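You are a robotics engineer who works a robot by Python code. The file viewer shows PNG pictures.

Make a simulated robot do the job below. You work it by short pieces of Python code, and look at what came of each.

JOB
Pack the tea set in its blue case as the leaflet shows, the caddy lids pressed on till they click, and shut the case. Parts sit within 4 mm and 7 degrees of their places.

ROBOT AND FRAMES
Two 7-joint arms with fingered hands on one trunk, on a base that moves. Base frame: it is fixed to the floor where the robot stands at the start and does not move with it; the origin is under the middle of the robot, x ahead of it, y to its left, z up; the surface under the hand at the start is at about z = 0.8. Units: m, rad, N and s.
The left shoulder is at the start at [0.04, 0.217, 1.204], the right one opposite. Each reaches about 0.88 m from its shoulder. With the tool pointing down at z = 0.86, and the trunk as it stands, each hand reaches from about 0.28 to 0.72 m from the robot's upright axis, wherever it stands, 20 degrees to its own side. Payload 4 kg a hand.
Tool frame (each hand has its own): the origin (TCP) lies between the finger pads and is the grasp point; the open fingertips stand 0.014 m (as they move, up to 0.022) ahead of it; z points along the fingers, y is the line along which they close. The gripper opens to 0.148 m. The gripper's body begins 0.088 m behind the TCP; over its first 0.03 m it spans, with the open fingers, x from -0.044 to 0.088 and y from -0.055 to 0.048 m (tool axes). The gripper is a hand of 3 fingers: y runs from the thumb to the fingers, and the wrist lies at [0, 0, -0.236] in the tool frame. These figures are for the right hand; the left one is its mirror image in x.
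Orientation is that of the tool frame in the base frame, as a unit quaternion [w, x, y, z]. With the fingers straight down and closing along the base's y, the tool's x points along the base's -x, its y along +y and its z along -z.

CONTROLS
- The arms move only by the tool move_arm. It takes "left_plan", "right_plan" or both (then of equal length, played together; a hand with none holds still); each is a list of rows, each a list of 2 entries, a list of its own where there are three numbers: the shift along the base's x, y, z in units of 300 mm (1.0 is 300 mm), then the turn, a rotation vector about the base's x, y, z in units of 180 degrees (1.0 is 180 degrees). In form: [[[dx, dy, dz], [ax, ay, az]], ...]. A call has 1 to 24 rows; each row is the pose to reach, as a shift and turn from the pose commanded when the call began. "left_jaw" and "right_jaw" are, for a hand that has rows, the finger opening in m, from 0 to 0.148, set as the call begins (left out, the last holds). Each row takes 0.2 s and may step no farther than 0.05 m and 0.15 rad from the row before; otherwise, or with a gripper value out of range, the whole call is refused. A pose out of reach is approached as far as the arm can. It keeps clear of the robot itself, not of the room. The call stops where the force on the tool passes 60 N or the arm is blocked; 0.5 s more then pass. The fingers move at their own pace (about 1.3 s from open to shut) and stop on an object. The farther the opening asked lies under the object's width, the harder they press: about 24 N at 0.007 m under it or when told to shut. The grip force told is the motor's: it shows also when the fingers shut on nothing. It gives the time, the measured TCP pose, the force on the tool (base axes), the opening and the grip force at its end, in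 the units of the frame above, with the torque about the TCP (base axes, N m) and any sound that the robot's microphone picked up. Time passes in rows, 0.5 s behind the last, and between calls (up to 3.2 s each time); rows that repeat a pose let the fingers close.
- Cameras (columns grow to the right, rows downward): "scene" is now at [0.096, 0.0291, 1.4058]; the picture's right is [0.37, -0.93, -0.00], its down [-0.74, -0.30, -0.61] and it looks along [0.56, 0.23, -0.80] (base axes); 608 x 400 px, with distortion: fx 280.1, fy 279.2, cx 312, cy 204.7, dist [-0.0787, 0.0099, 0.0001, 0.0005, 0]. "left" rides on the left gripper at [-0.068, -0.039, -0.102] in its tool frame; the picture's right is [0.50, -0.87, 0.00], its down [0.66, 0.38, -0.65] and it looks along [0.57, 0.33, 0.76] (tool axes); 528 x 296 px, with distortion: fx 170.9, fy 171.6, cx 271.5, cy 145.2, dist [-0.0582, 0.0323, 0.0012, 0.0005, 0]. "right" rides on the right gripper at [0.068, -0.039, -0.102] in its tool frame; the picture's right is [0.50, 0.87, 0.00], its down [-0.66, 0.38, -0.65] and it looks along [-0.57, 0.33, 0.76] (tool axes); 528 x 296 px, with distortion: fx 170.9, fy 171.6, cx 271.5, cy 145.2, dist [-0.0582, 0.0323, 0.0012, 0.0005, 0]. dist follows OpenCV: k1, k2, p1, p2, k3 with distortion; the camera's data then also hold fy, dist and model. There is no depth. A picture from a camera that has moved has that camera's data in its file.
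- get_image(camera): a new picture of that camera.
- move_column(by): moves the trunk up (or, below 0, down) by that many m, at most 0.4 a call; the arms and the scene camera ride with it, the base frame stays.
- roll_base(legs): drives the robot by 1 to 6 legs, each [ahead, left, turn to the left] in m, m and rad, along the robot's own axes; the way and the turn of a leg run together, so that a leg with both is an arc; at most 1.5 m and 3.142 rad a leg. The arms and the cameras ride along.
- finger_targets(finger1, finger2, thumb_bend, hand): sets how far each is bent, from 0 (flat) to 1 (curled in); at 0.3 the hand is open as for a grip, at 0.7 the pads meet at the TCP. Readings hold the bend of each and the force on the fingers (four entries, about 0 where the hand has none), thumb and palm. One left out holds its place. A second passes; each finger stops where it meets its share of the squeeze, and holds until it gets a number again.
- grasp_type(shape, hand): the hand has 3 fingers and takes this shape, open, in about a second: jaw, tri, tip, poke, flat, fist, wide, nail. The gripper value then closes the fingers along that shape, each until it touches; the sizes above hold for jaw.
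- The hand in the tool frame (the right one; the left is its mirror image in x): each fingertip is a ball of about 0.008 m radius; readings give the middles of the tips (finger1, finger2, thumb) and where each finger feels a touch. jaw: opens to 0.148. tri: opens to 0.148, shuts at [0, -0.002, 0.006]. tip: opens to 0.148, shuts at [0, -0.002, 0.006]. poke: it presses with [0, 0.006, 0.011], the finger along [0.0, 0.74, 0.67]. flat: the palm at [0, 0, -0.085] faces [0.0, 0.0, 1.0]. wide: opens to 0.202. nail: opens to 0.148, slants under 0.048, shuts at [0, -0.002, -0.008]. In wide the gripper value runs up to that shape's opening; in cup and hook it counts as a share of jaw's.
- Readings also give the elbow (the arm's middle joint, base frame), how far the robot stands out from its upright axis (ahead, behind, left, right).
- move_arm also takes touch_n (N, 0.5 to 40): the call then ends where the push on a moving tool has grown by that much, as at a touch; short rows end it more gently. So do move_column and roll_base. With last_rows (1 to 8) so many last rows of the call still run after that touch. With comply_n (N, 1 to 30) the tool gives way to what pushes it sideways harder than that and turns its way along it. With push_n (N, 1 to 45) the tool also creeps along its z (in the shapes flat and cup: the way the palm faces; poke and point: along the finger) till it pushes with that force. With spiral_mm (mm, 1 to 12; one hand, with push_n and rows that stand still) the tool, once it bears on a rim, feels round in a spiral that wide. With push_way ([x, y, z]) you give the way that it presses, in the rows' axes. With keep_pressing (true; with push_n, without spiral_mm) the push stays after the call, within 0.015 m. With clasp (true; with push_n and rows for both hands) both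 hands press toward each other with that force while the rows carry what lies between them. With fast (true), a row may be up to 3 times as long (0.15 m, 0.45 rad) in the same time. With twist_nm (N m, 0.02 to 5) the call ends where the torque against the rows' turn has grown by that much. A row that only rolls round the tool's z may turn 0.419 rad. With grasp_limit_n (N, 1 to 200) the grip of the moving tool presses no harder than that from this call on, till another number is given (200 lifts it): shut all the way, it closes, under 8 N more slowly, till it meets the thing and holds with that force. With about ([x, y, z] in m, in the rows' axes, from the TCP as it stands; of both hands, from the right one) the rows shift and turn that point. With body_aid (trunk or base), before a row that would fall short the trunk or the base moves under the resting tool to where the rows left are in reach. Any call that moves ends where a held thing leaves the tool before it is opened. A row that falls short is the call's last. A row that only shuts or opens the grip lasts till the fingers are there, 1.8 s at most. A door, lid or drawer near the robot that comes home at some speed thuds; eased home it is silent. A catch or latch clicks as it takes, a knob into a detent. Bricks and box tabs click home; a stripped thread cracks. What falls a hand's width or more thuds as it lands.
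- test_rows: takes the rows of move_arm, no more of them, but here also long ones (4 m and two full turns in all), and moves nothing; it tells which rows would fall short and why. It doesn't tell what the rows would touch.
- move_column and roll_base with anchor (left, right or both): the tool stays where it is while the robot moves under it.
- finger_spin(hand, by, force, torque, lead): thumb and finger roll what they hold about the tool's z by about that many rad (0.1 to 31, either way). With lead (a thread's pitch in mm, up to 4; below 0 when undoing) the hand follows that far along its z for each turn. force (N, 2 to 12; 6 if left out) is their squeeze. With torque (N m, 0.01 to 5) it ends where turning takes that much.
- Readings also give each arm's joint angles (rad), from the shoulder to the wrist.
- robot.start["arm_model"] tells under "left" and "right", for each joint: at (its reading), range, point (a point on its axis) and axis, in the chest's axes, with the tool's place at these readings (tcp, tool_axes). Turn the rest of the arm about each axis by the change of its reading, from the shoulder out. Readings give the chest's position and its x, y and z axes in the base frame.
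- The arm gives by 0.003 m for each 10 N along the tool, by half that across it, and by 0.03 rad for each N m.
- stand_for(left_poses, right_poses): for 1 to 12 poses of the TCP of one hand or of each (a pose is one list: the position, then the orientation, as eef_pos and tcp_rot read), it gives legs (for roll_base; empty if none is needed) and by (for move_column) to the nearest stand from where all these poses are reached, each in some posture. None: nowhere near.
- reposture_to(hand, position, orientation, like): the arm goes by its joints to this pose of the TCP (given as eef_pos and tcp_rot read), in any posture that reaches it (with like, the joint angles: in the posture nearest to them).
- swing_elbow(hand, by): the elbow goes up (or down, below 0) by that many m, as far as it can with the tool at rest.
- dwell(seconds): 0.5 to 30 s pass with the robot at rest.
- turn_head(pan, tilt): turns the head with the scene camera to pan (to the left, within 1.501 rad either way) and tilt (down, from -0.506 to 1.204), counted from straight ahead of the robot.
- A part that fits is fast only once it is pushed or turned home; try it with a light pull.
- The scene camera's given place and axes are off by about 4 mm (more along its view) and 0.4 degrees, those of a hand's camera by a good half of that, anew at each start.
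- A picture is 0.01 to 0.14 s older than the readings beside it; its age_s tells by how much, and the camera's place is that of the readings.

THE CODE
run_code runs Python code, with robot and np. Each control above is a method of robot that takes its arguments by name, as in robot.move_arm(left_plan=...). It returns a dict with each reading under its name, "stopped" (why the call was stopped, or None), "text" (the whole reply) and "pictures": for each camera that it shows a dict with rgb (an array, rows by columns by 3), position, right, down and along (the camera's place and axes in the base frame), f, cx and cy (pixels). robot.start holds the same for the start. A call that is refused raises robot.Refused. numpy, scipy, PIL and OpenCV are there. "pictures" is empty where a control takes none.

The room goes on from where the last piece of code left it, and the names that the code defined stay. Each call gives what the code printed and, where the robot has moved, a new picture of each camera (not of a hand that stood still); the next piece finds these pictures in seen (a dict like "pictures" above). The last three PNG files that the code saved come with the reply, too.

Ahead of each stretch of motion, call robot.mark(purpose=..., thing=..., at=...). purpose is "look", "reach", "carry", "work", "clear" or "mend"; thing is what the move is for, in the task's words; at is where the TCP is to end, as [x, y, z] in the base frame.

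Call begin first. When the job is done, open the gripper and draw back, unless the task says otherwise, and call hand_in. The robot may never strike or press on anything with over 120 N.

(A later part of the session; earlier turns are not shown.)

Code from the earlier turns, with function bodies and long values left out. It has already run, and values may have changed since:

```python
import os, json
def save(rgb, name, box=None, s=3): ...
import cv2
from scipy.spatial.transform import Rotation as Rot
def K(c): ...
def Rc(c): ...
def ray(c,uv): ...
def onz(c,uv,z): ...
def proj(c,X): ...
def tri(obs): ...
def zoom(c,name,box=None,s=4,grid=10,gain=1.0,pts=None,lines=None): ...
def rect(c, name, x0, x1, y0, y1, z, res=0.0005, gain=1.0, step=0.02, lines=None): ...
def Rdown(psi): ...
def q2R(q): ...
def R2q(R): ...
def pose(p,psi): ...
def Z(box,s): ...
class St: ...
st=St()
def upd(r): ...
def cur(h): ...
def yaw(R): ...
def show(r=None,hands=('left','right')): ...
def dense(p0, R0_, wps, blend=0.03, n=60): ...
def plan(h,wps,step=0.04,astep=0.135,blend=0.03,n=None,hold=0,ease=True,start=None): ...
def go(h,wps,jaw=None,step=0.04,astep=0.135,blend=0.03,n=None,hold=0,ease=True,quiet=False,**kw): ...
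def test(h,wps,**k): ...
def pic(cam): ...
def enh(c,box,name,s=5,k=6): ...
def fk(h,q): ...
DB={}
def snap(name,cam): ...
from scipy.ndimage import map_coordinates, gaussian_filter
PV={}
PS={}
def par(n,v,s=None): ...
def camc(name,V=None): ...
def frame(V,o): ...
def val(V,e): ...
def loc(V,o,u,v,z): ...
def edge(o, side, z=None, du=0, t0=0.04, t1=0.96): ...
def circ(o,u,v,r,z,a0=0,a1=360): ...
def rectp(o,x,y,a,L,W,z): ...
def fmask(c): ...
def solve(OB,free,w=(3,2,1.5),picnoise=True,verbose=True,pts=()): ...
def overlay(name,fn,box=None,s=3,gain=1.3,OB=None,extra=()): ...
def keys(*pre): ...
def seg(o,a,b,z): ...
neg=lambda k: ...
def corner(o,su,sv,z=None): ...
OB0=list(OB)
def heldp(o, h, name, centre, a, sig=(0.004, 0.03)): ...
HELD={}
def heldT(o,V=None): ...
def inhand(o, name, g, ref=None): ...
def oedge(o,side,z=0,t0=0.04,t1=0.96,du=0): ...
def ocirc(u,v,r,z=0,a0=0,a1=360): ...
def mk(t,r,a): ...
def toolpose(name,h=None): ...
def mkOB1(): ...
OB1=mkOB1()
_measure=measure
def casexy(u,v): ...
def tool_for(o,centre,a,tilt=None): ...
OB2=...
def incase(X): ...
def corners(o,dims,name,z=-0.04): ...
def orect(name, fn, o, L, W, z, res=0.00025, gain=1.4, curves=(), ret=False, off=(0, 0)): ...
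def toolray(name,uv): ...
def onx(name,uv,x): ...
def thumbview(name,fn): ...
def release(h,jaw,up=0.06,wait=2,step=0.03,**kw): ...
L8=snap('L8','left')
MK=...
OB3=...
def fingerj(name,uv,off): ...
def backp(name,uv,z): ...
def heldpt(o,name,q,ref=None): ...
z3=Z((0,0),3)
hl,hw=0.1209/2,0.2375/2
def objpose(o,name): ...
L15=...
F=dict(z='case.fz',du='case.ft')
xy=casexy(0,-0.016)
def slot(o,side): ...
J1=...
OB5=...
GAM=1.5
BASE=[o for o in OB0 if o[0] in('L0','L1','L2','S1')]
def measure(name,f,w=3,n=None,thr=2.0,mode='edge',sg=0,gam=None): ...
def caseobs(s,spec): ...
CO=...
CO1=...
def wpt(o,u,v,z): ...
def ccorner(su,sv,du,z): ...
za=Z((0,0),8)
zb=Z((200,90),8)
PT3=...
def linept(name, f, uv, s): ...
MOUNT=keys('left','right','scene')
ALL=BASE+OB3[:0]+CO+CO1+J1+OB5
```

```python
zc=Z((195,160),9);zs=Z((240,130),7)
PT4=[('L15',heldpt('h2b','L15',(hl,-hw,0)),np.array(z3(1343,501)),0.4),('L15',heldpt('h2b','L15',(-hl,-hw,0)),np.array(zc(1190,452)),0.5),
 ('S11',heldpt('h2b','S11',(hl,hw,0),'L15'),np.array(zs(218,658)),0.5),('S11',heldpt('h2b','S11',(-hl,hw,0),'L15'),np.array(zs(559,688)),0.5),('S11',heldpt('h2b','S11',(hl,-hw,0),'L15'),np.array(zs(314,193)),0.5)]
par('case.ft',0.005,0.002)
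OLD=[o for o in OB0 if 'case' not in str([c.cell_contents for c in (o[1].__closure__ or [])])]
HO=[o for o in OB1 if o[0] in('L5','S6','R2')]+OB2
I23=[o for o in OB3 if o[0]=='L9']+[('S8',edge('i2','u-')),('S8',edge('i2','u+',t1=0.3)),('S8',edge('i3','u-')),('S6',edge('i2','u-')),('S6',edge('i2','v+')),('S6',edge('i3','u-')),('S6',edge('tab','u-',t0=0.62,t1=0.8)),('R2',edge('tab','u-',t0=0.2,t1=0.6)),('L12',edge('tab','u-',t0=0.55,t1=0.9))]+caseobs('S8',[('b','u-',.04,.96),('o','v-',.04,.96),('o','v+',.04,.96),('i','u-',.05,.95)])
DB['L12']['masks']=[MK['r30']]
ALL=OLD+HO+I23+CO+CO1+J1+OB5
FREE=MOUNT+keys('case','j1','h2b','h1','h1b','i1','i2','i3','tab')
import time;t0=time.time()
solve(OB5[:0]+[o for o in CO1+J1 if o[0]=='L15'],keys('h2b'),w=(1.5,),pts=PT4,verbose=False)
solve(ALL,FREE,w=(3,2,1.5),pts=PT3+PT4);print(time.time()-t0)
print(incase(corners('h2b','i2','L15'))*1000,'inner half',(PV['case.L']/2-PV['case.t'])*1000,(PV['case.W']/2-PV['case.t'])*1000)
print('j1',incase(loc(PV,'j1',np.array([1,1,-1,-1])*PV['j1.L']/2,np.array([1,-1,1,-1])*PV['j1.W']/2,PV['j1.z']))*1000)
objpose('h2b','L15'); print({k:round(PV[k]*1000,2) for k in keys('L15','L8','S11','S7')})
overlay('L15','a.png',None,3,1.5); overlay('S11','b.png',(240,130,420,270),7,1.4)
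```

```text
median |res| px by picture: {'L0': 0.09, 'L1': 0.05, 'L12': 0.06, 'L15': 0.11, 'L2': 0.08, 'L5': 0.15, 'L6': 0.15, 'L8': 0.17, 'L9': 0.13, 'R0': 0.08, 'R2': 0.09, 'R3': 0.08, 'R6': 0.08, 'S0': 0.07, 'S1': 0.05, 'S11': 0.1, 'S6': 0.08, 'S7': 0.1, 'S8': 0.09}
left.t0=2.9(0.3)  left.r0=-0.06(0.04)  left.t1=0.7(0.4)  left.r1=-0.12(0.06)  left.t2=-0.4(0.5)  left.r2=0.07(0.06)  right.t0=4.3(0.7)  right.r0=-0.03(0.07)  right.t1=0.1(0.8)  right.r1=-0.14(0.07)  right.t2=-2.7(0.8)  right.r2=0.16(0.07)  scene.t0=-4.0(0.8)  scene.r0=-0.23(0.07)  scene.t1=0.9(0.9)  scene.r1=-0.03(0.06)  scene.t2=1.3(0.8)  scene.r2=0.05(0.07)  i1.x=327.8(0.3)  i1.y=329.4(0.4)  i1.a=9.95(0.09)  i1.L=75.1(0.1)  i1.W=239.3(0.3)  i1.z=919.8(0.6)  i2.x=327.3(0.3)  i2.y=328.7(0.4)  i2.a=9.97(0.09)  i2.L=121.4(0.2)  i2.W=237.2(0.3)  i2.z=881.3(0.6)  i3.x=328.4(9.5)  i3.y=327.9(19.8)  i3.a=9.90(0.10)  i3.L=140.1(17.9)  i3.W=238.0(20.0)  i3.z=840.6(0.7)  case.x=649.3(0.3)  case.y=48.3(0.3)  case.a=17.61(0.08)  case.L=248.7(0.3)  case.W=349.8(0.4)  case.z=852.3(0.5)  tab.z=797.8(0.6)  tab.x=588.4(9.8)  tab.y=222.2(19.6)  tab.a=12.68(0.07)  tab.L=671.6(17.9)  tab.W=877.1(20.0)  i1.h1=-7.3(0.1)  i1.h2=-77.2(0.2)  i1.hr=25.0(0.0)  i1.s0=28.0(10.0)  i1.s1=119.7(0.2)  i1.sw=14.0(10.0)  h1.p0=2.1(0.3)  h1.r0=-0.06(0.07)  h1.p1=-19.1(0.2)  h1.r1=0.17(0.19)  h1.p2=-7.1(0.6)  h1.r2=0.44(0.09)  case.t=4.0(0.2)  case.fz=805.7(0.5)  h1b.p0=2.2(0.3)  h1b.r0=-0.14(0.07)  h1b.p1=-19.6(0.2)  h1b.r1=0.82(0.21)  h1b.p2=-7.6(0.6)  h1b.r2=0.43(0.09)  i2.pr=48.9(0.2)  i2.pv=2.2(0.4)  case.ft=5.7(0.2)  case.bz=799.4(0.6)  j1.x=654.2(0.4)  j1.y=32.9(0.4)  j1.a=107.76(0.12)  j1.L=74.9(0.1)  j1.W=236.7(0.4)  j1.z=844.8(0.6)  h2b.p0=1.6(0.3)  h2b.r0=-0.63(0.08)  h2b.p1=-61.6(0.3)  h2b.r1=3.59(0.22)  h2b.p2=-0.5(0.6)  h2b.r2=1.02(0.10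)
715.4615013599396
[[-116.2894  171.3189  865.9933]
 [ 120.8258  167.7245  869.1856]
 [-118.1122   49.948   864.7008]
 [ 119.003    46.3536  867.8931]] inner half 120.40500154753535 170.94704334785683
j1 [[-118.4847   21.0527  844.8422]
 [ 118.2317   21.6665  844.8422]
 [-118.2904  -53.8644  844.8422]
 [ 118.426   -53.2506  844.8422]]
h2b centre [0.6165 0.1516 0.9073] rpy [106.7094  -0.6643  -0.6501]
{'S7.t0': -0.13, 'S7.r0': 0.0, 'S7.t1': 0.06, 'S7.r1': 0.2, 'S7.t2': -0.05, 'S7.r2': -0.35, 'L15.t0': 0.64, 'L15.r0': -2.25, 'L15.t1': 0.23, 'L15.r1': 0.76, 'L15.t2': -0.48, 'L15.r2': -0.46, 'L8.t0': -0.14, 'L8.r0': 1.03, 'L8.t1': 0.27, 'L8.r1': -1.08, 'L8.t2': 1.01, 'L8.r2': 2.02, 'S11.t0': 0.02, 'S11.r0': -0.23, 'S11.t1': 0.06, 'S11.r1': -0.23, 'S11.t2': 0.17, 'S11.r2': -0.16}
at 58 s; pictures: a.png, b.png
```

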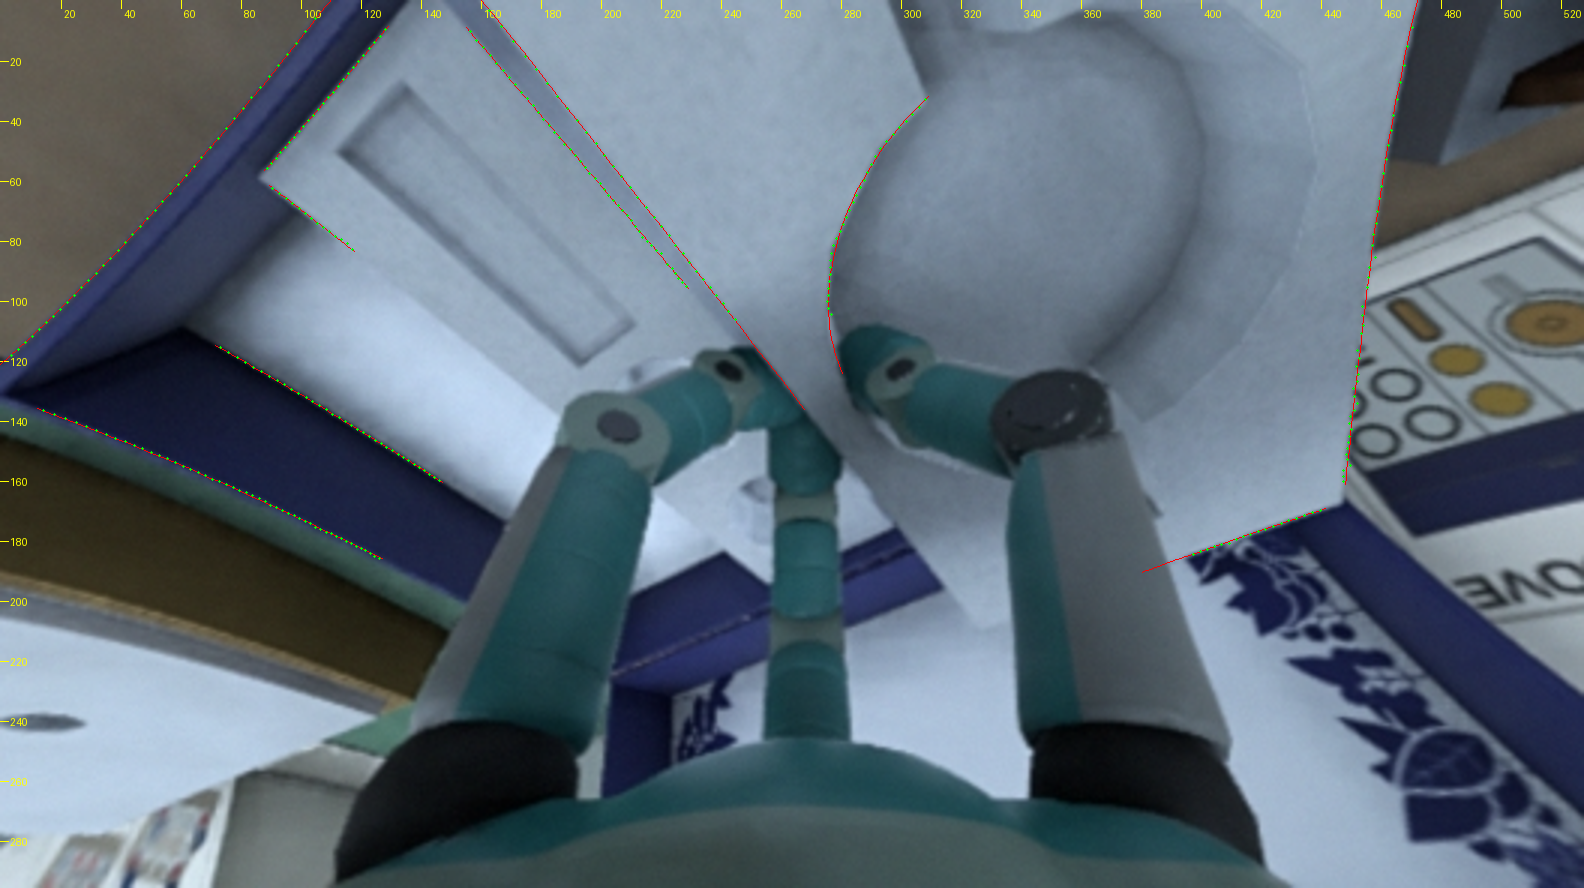

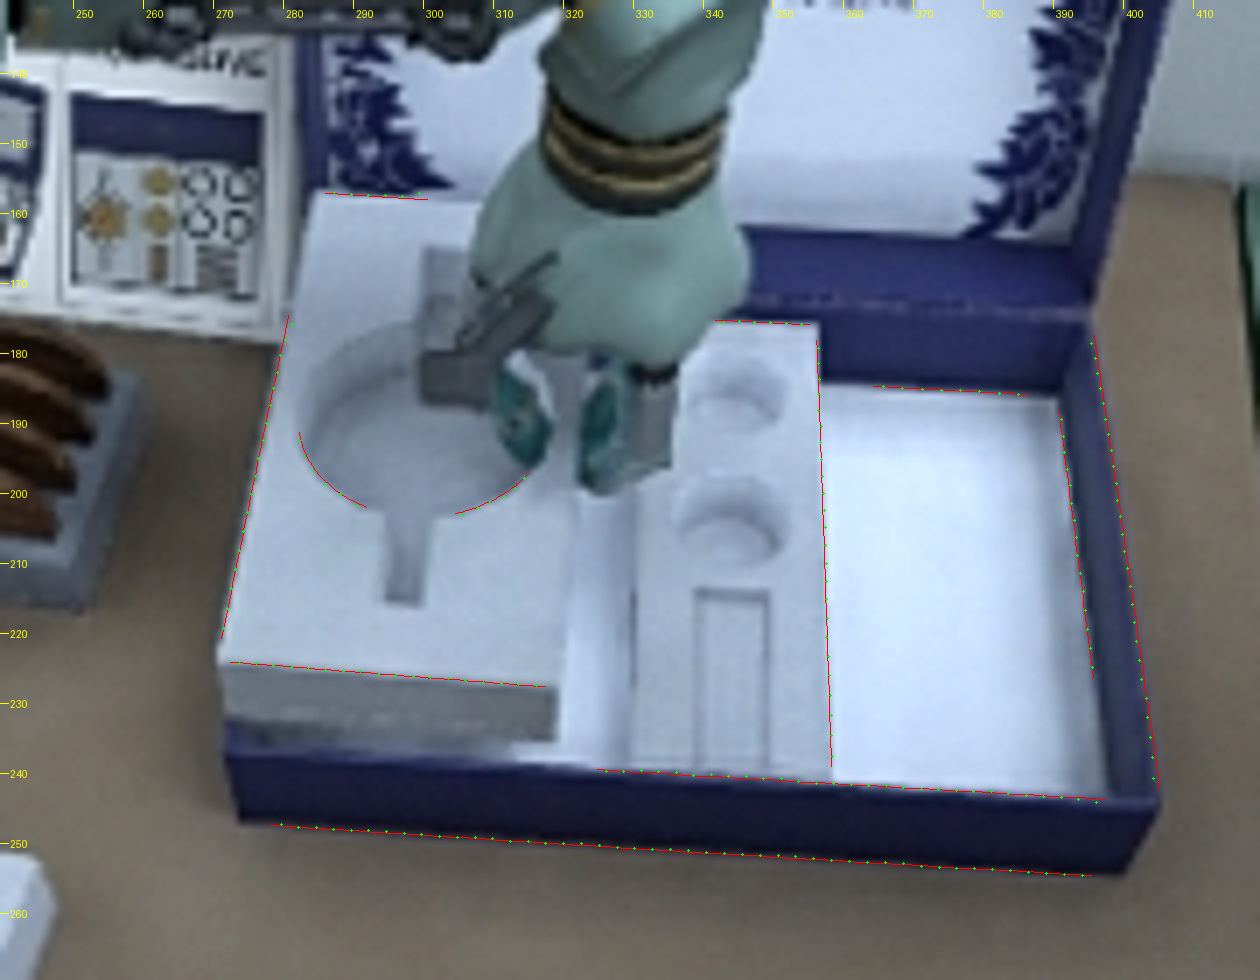

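```python
print(os.cpu_count())
def objT(o,name):
    X=inhand(o,name,lambda V,t:np.r_[np.zeros((1,3)),np.eye(3)])(PV,None); return X[0],(X[1:]-X[0]).T
def corr(o,name,centre,a,tilt=None):
    # tool pose (in the terms of the last reading) that brings the held object to centre / heading a
    c0,M=objT(o,name);Rw=Rot.from_euler('z',a) if tilt is None else tilt*Rot.from_euler('z',a)
    dR=Rw*Rot.from_matrix(M).inv();pt,Rt=toolpose(name);h=DB[name]['cam'];p,R=cur(h)
    return p+(np.array(centre)+dR.apply(pt-c0)-pt),dR*R
pt,Rt=corr('h2b','L15',[*casexy(0,0.1075),0.901],PV['case.a']+np.pi/2)
print(pt-cur('left')[0],(Rt*cur('left')[1].inv()).as_rotvec(degrees=True))
r=go('left',[(pt,Rt),(pt-[0,0,0.062],None)],step=0.006,astep=0.015,blend=0.002,touch_n=2.0,ease=False)
L16=snap('L16','left'); DB['L16']['open']=False; DB['L16']['masks']=[MK['r10']]; S12=snap('S12','scene')
print(toolpose('L16')[0], pt)
zoom(S12,'b.png',(240,130,420,270),7,10,1.4)
```

```text
2
[ 0.0004 -0.001  -0.0052] [-0.8109  0.5567  0.8644]
t 60.9 stopped: stopped in row 10 (left hand): the force on the tool changed by as much as was asked; the commanded pose now lies on the row's line, as far along as the tool got base [0.0747, -0.0877, -0.002] chest [0.083, -0.0933, 1.287]
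  left [0.6349, 0.0905, 0.8607] yaw -73.8 z [-0.025  0.051 -0.998] F [-0.5, -1.3, 0.2] M [-0.03, 0.0, 0.01] gap 0.0098 gf 15.5 bend [0.71, 0.71, 0.66] ff [0.1, 0.0, 0.0, 0.0, 15.9, 0.1]
    tips [[-0.0035, 0.006, 0.0044], [0.006, 0.005, 0.0028], [0.0, -0.0157, 0.0054]] q [1.269, 0.468, -1.662, 1.29, -2.267, 1.592, 2.251]
   ['left_touch: [-, -, [-0.0013, -0.0111, 0.0049]]', "left joints allow a turn about the tool's z of: [5.411, -1.047]", "stopped in row 10 (left hand): the force on the tool changed by as much as was asked; the commanded pose now lies on the row's line, as far along as the tool got"]
[0.6341 0.0914 0.8585] [0.6335 0.0919 0.8972]
at 61 s; pictures: scene, left, b.png
```

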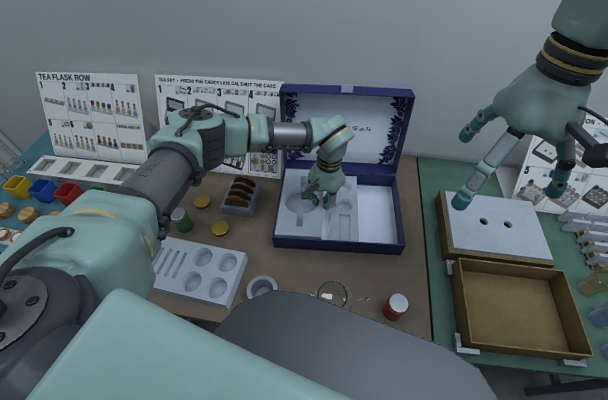

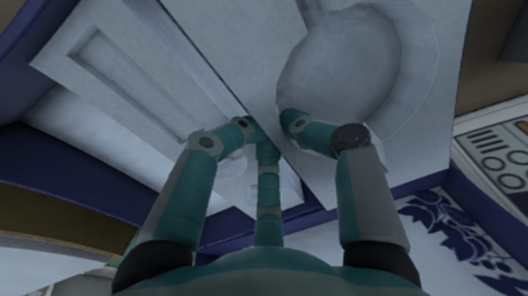

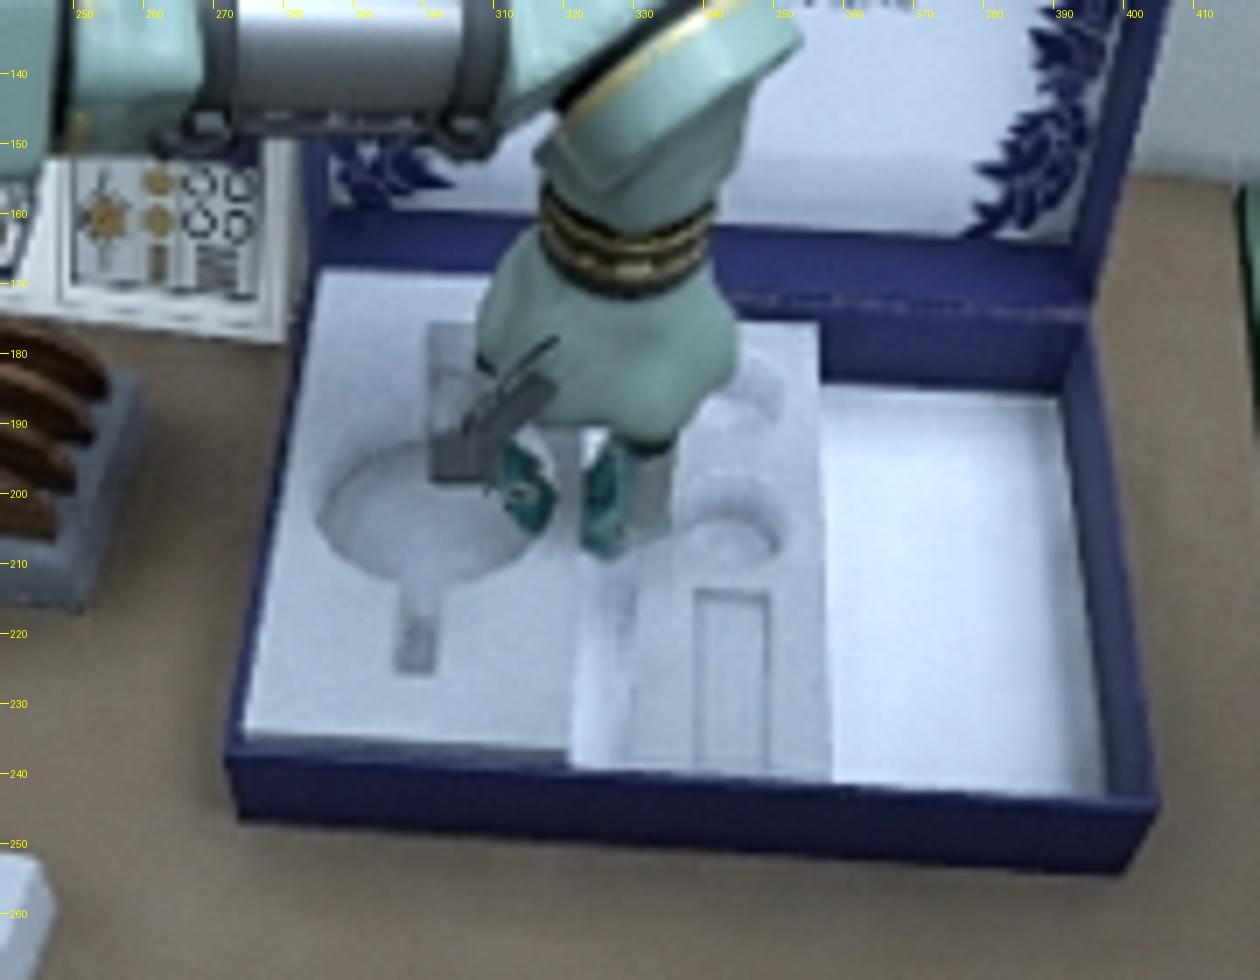

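```python
c,e1,e2=frame(PV,'case'); E1=np.r_[e1,0];E2=np.r_[e2,0]
p,R=cur('left'); d=-0.0005*E1-0.0006*E2
r=go('left',[(p+d-[0,0,0.004],None),(p+d-[0,0,0.024],None)],step=0.005,blend=0.002,touch_n=4.0,ease=False)
L17=snap('L17','left'); DB['L17']['open']=False; DB['L17']['masks']=[MK['r10']]; S13=snap('S13','scene')
print(toolpose('L17')[0])
zoom(S13,'b.png',(240,130,420,270),7,10,1.4); zoom(L17,'a.png',None,3,20,1.4)
orect('S13','c.png','i3',0.16,0.26,PV['i3.z'],0.0002,(60,190));
```

```text
t 62.7 stopped: stopped in row 5 (left hand): the force on the tool changed by as much as was asked; the commanded pose now lies on the row's line, as far along as the tool got base [0.0747, -0.0877, -0.002] chest [0.0829, -0.0934, 1.287]
  left [0.6345, 0.0898, 0.8401] yaw -73.8 z [-0.026  0.053 -0.998] F [-0.1, -0.1, 0.0] M [0.01, -0.02, -0.01] gap 0.0099 gf 15.2 bend [0.71, 0.71, 0.66] ff [0.0, 0.1, 0.0, 0.0, 16.2, 0.1]
    tips [[-0.0035, 0.006, 0.0044], [0.006, 0.005, 0.0028], [0.0, -0.0157, 0.0054]] q [1.234, 0.449, -1.66, 1.243, -2.272, 1.559, 2.244]
   ['left_touch: [-, -, [-0.0003, -0.0104, 0.0059]]', "left joints allow a turn about the tool's z of: [5.411, -1.047]", "stopped in row 5 (left hand): the force on the tool changed by as much as was asked; the commanded pose now lies on the row's line, as far along as the tool got"]
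[0.6335 0.0897 0.8398]
at 63 s; pictures: scene, left, b.png, a.png, c.png
```

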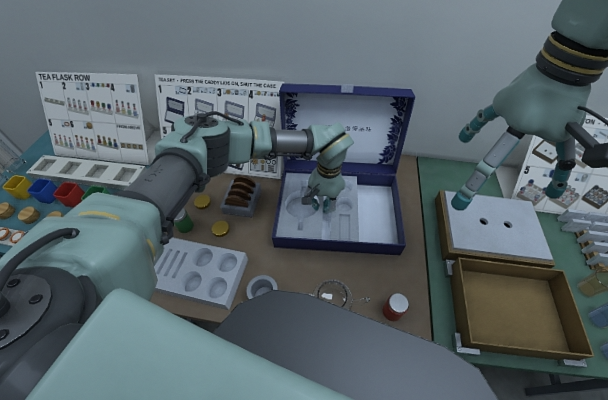

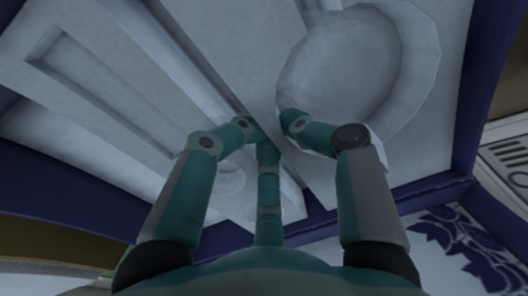

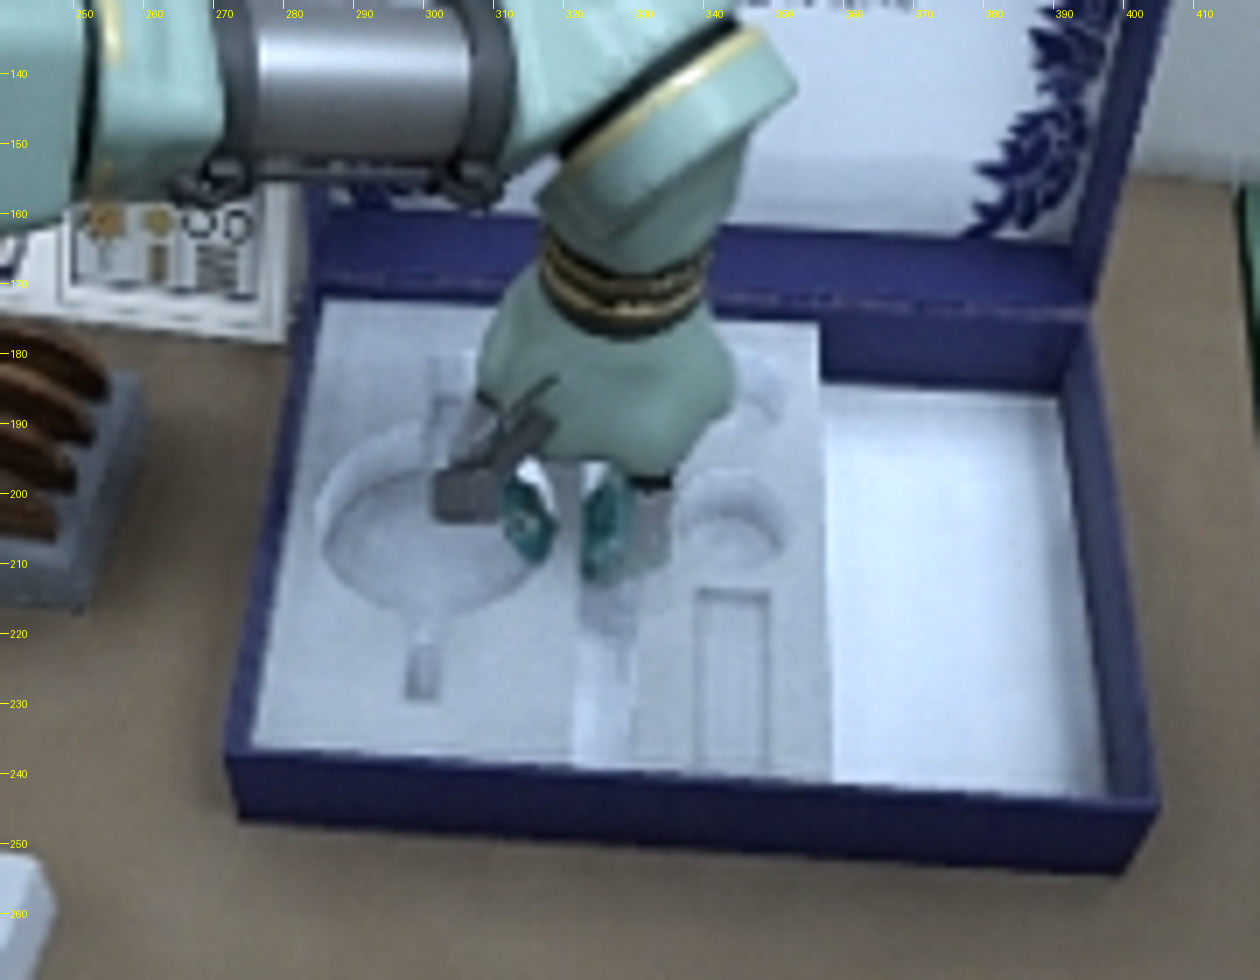

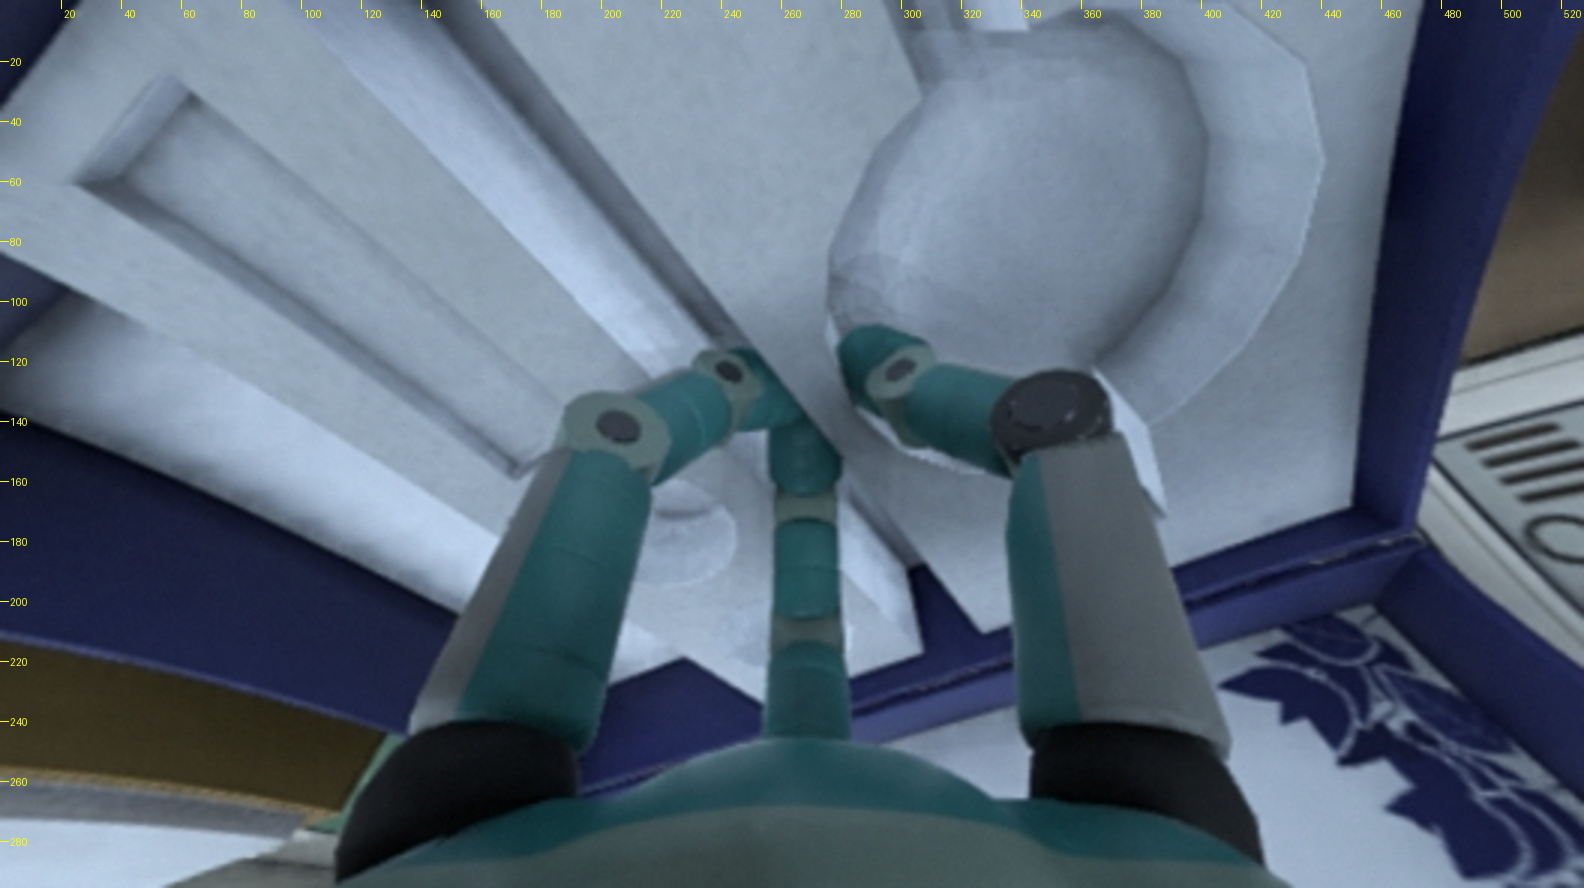

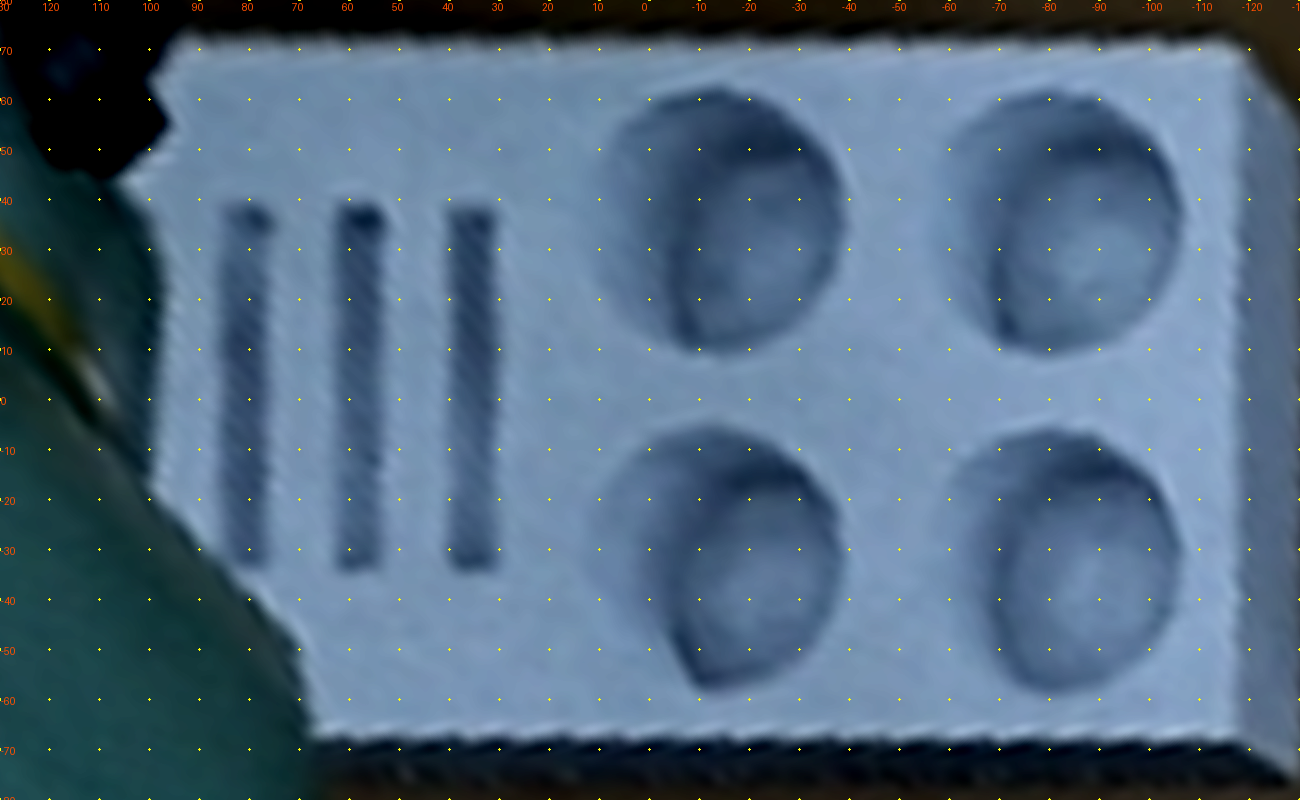

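```python
p,R=cur('left')
robot.mark(purpose="clear",thing="teapot insert",at=list(map(float,p+[0,0,0.04])))
release('left',0.020,0.04,2,step=0.02)
ca=np.degrees(PV['case.a']); Rp=Rdown(ca+270)
s0=np.r_[casexy(-0.008,-0.1145),0.841]
wps=[(s0+[0,0,0.045],Rp),(s0,None)]
r=test('left',wps)
if 'every row' in r['text']:
    robot.mark(purpose="work",thing="caddy insert (push snug)",at=[*map(float,casexy(-0.008,-0.08)),0.841])
    go('left',wps,jaw=0.064,blend=0.012,step=0.035)
    L18=snap('L18','left'); DB['L18']['open']=False; DB['L18']['masks']=[MK['r30']]
    if abs(st.r['left_wrist_force'][2])<2.5:
        r=go('left',[(s0+0.038*E2,None)],step=0.005,touch_n=2.5,ease=False)
        print('pushed to',incase(cur('left')[0]))
    L19=snap('L19','left'); DB['L19']['open']=False; DB['L19']['masks']=[MK['r30']]; S14=snap('S14','scene'); R7=snap('R7','right')
    zoom(S14,'b.png',(240,130,420,270),7,10,1.4); zoom(L19,'a.png',None,3,20,1.4)
```

```text
t 65.0 stopped: None base [0.0747, -0.0877, -0.002] chest [0.0827, -0.0935, 1.287]
  left [0.6343, 0.091, 0.8801] yaw -73.8 z [-0.026  0.053 -0.998] F [0.3, -0.2, -0.1] M [0.0, -0.01, 0.0] gap 0.0207 gf 0.0 bend [0.65, 0.65, 0.64] ff [0.0, 0.0, 0.0, 0.1, 0.0, 0.1]
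    tips [[-0.0152, 0.0086, 0.0064], [0.0146, 0.0096, 0.0062], [0.0001, -0.0176, 0.0056]] q [1.302, 0.482, -1.66, 1.33, -2.262, 1.628, 2.255]
   ["left joints allow a turn about the tool's z of: [5.411, -1.047]"]
7 rows: every row is in reach
left fingertips at the last pose, as now bent (base frame): [[0.664, -0.076, 0.835], [0.692, -0.067, 0.835], [0.67, -0.046, 0.835]]
t 67.8 stopped: None base [0.0747, -0.0877, -0.002] chest [0.0831, -0.0941, 1.2865]
  left [0.6734, -0.064, 0.8408] yaw -72.4 z [ 0.001  0.004 -1.   ] F [-0.1, -0.6, -0.1] M [-0.02, 0.0, 0.0] gap 0.0638 gf 0.1 bend [0.53, 0.53, 0.53] ff [0.0, 0.0, 0.0, 0.0, 0.0, 0.0]
    tips [[-0.0349, 0.0198, 0.0055], [0.035, 0.0193, 0.007], [0.0001, -0.0392, 0.0051]] q [1.227, 0.028, -1.613, 0.775, -2.238, 1.534, 2.213]
   ["left joints allow a turn about the tool's z of: [5.236, -0.873]"]
t 69.9 stopped: None base [0.0747, -0.0877, -0.003] chest [0.0831, -0.094, 1.2865]
  left [0.6679, -0.0264, 0.8411] yaw -72.5 z [ 0.003  0.005 -1.   ] F [1.8, -1.6, -0.1] M [0.03, 0.0, -0.01] gap 0.0634 gf 0.0 bend [0.53, 0.53, 0.53] ff [0.0, 0.0, 0.0, 0.0, 1.6, 0.1]
    tips [[-0.0349, 0.0198, 0.0055], [0.035, 0.0193, 0.007], [0.0, -0.0395, 0.0054]] q [1.227, 0.154, -1.618, 0.944, -2.253, 1.538, 2.258]
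   ['left_touch: [-, -, [0.0001, -0.0518, -0.0032]]', "left joints allow a turn about the tool's z of: [5.236, -1.047]"]
pushed to [[-0.0049 -0.0768  0.8411]]
at 70 s; pictures: scene, left, b.png, a.png
```

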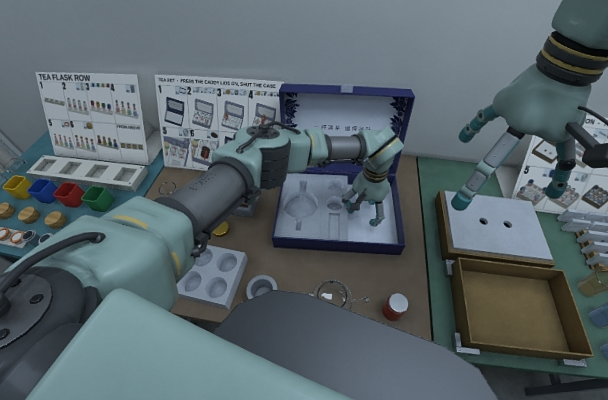

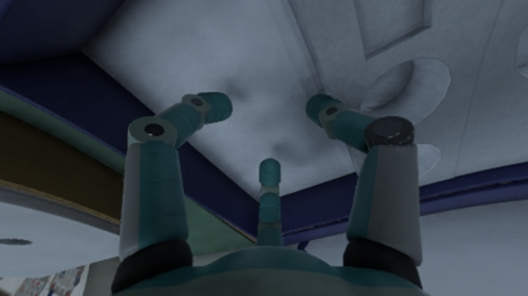

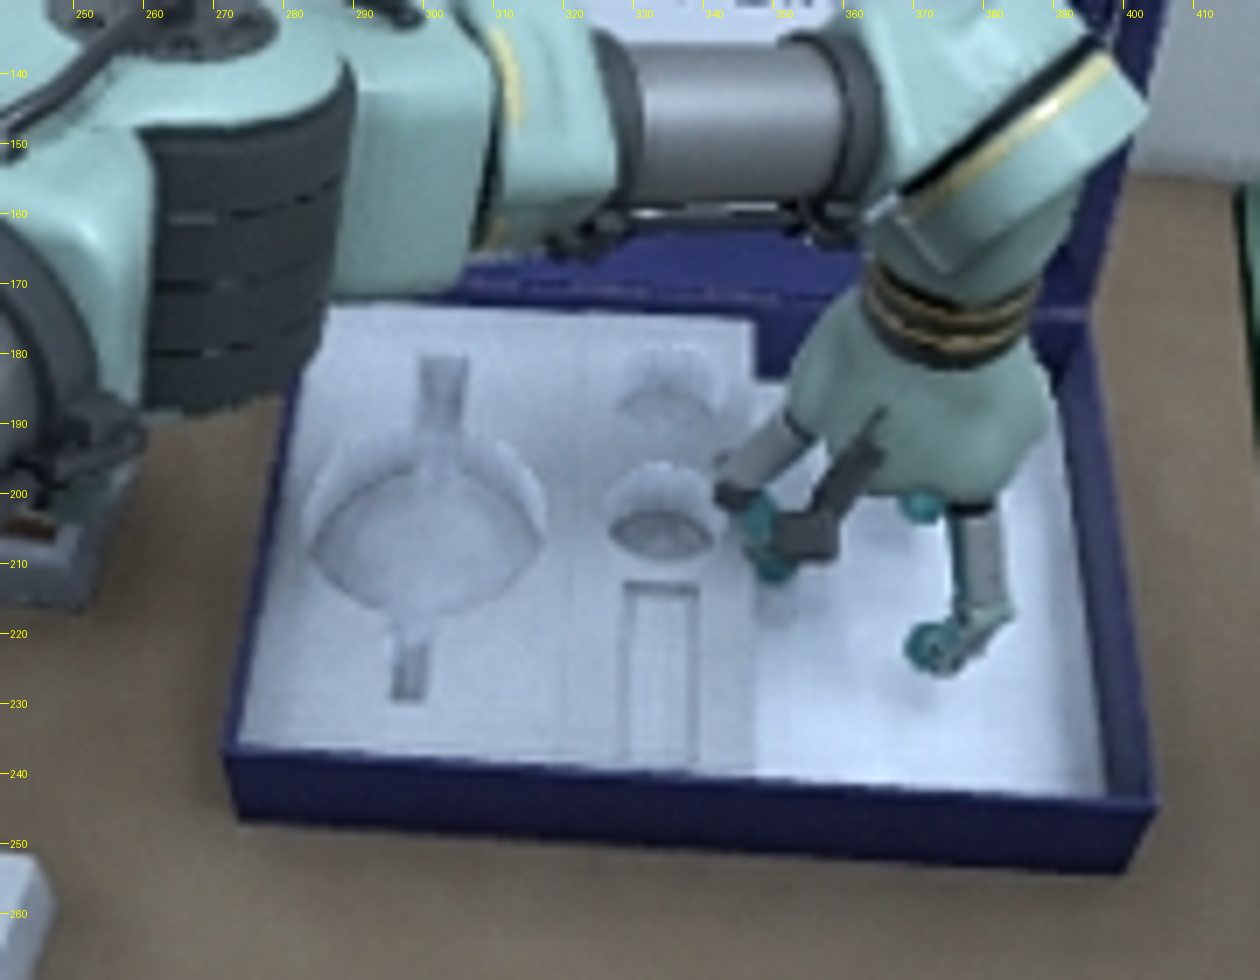

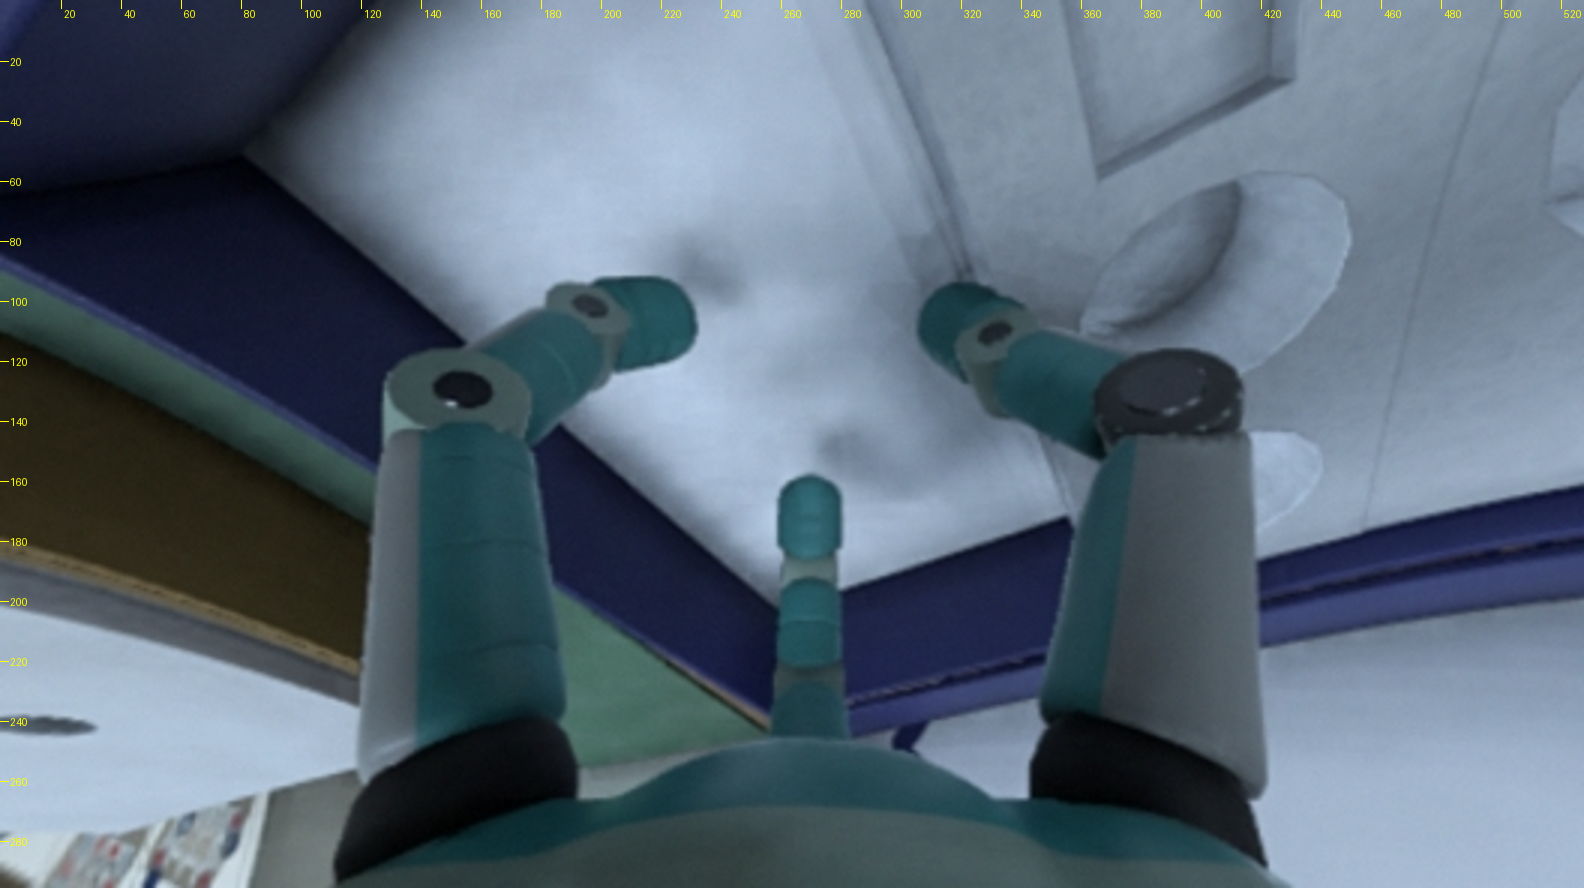

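```python
class Rec(dict):
    def __init__(s,d): super().__init__(d); s.used=set()
    def __getitem__(s,k): s.used.add(k); return dict.__getitem__(s,k)
    def get(s,k,d=None): s.used.add(k); return dict.get(s,k,d)
def campose(name,V):
    c=DB[name];cam=c['cam']
    if '_R' not in c: c['_R']=Rc(c)
    R=c['_R'];t=np.array([V[f'{cam}.t{i}'] for i in range(3)]);rv=np.array([V[f'{cam}.r{i}']+V.get(f'{name}.r{i}',0.) for i in range(3)])
    return np.array(c['position'])+R@t+np.array([V.get(f'{name}.t{i}',0.) for i in range(3)]),R@cv2.Rodrigues(rv)[0]
def pj(c,p,R,X):
    q=(X-p)@R;x=q[:,0]/q[:,2];y=q[:,1]/q[:,2];k1,k2,p1,p2,k3=c['dist'];r2=x*x+y*y;f=1+r2*(k1+k2*r2)
    return np.stack([(x*f+2*p1*x*y+p2*(r2+2*x*x))*c['f']+c['cx'],(y*f+p1*(r2+2*y*y)+2*p2*x*y)*c['fy']+c['cy']],1)
def solve(OB,free,w=(3,2,1.5),picnoise=True,verbose=True,pts=(),iters=6):
    names=sorted({o[0] for o in OB}|{p[0] for p in pts});free=list(free)
    if picnoise:
        for nme in names:
            for i in range(3):
                for k,s in(('t',0.0007),('r',0.0012)):
                    key=f'{nme}.{k}{i}'
                    if key not in PV: par(key,0,s)
                    free.append(key)
    free=list(dict.fromkeys(free));idx={k:i for i,k in enumerate(free)}
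    sc=np.array([PS[k][1] for k in free]);mu=np.array([PS[k][0] for k in free])
    for ww in w:
        M=[(o[0],o[1],measure(o[0],o[1],ww,**(o[2] if len(o)>2 else {}))) for o in OB];lost=[(i,m[0]) for i,m in enumerate(M) if m[2] is None];M=[m for m in M if m[2] is not None]
        B=[]
        for nme,f,m in M:
            B.append((lambda V,nme=nme,f=f,m=m:((pj(DB[nme],*campose(nme,V),f(V,m[:,0]))-m[:,1:3])*m[:,3:5]).sum(1),0.25/min(1,np.sqrt(8/len(m))),0.5))
        for nme,f,uv,s in pts:
            B.append((lambda V,nme=nme,f=f,uv=uv:pj(DB[nme],*campose(nme,V),np.atleast_2d(f(V)))[0]-uv,s,3*s))
        deps=[]
        for fn,_,_ in B:
            V=Rec(PV);fn(V);deps.append([k for k in V.used if k in idx])
        for it in range(iters):
            x=(np.array([PV[k] for k in free])-mu)/sc;H=np.eye(len(free));g=x.copy();RR=[]
            for (fn,s,cs),dp in zip(B,deps):
                r0=fn(PV);RR.append(r0)
                if not dp: continue
                J=np.empty((len(r0),len(dp)))
                for j,k in enumerate(dp):
                    v=PV[k];PV[k]=v+1e-6;J[:,j]=(fn(PV)-r0)/1e-6*sc[idx[k]];PV[k]=v
                c2=max(cs,np.median(np.abs(r0))*(1.5 if it<iters//2 else 0))
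                wt=1/(1+(r0/c2)**2)/s**2;ii=[idx[k] for k in dp];H[np.ix_(ii,ii)]+=J.T@(J*wt[:,None]);g[ii]+=J.T@(wt*r0)
            dx=-np.linalg.solve(H,g);PV.update(zip(free,map(float,(x+dx)*sc+mu)))
            if np.abs(dx*sc).max()<2e-5 and it>=iters//2: break
    st.M=M;sd=np.sqrt(np.diag(np.linalg.inv(H)))*sc;st.sd=dict(zip(free,sd))
    if verbose:
        print('median |res| px:',{nme:round(float(np.median(np.abs(np.concatenate([r for m,r in zip(M,RR) if m[0]==nme])))),2) for nme in names if any(m[0]==nme for m in M)},'lost',lost,'pts',[np.round(r,1).tolist() for r in RR[len(M):]])
        print('  '.join((f'{k}={np.degrees(PV[k]):.2f}({np.degrees(s):.2f})' if (k.endswith('.a') or k[-3:-1]=='.r') else f'{k}={PV[k]*1000:.1f}({s*1000:.1f})') for k,s in zip(free,sd) if k.split('.')[0] not in DB))
rectp('i3',0.3284,0.328,9.9,0.140,0.2375,0.841);par('i3.W',0.2375,0.0007)
par('i3.hu',0.034,0.002);par('i3.h1',-0.013,0.003);par('i3.h2',-0.081,0.003);par('i3.hr',0.026,0.002)
def holes3(s,a0,a1,which=((1,'h1'),(-1,'h1'),(1,'h2'),(-1,'h2'))): return [(s,circ('i3',(lambda V,sg=sg:sg*V['i3.hu']),'i3.'+h,'i3.hr','i3.z',a0,a1)) for sg,h in which]
I3=[('S13',edge('i3','u-',t1=0.75)),('S13',edge('i3','u+',t1=0.85)),('S13',edge('i3','v-')),('S1',edge('i3','u-',t1=0.9)),('L1',edge('i3','u-',t0=0.6)),('R0',edge('i3','u-')),('S13',edge('case','u-',z='case.bz')),('S13',edge('case','v-'))]+holes3('S13',-150,10)
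t0=time.time();solve(I3,keys('i3'));print(time.time()-t0)
overlay('S13','a.png',(140,220,260,320),10,1.4); overlay('R7','b.png',(380,0,528,140),8,1.3,OB=[],extra=[edge('i3',k) for k in('u+','u-','v+','v-')])
```

```text
median |res| px: {'L1': 0.06, 'R0': 0.05, 'S1': 0.05, 'S13': 0.08} lost [] pts []
i3.x=329.3(0.6)  i3.y=328.8(1.2)  i3.a=9.82(0.09)  i3.L=139.3(0.7)  i3.W=237.5(0.7)  i3.z=841.2(2.3)  i3.hu=33.9(0.2)  i3.h1=-14.0(0.7)  i3.h2=-81.6(0.6)  i3.hr=26.2(0.3)
1.1465327739715576
at 70 s; pictures: a.png, b.png
```

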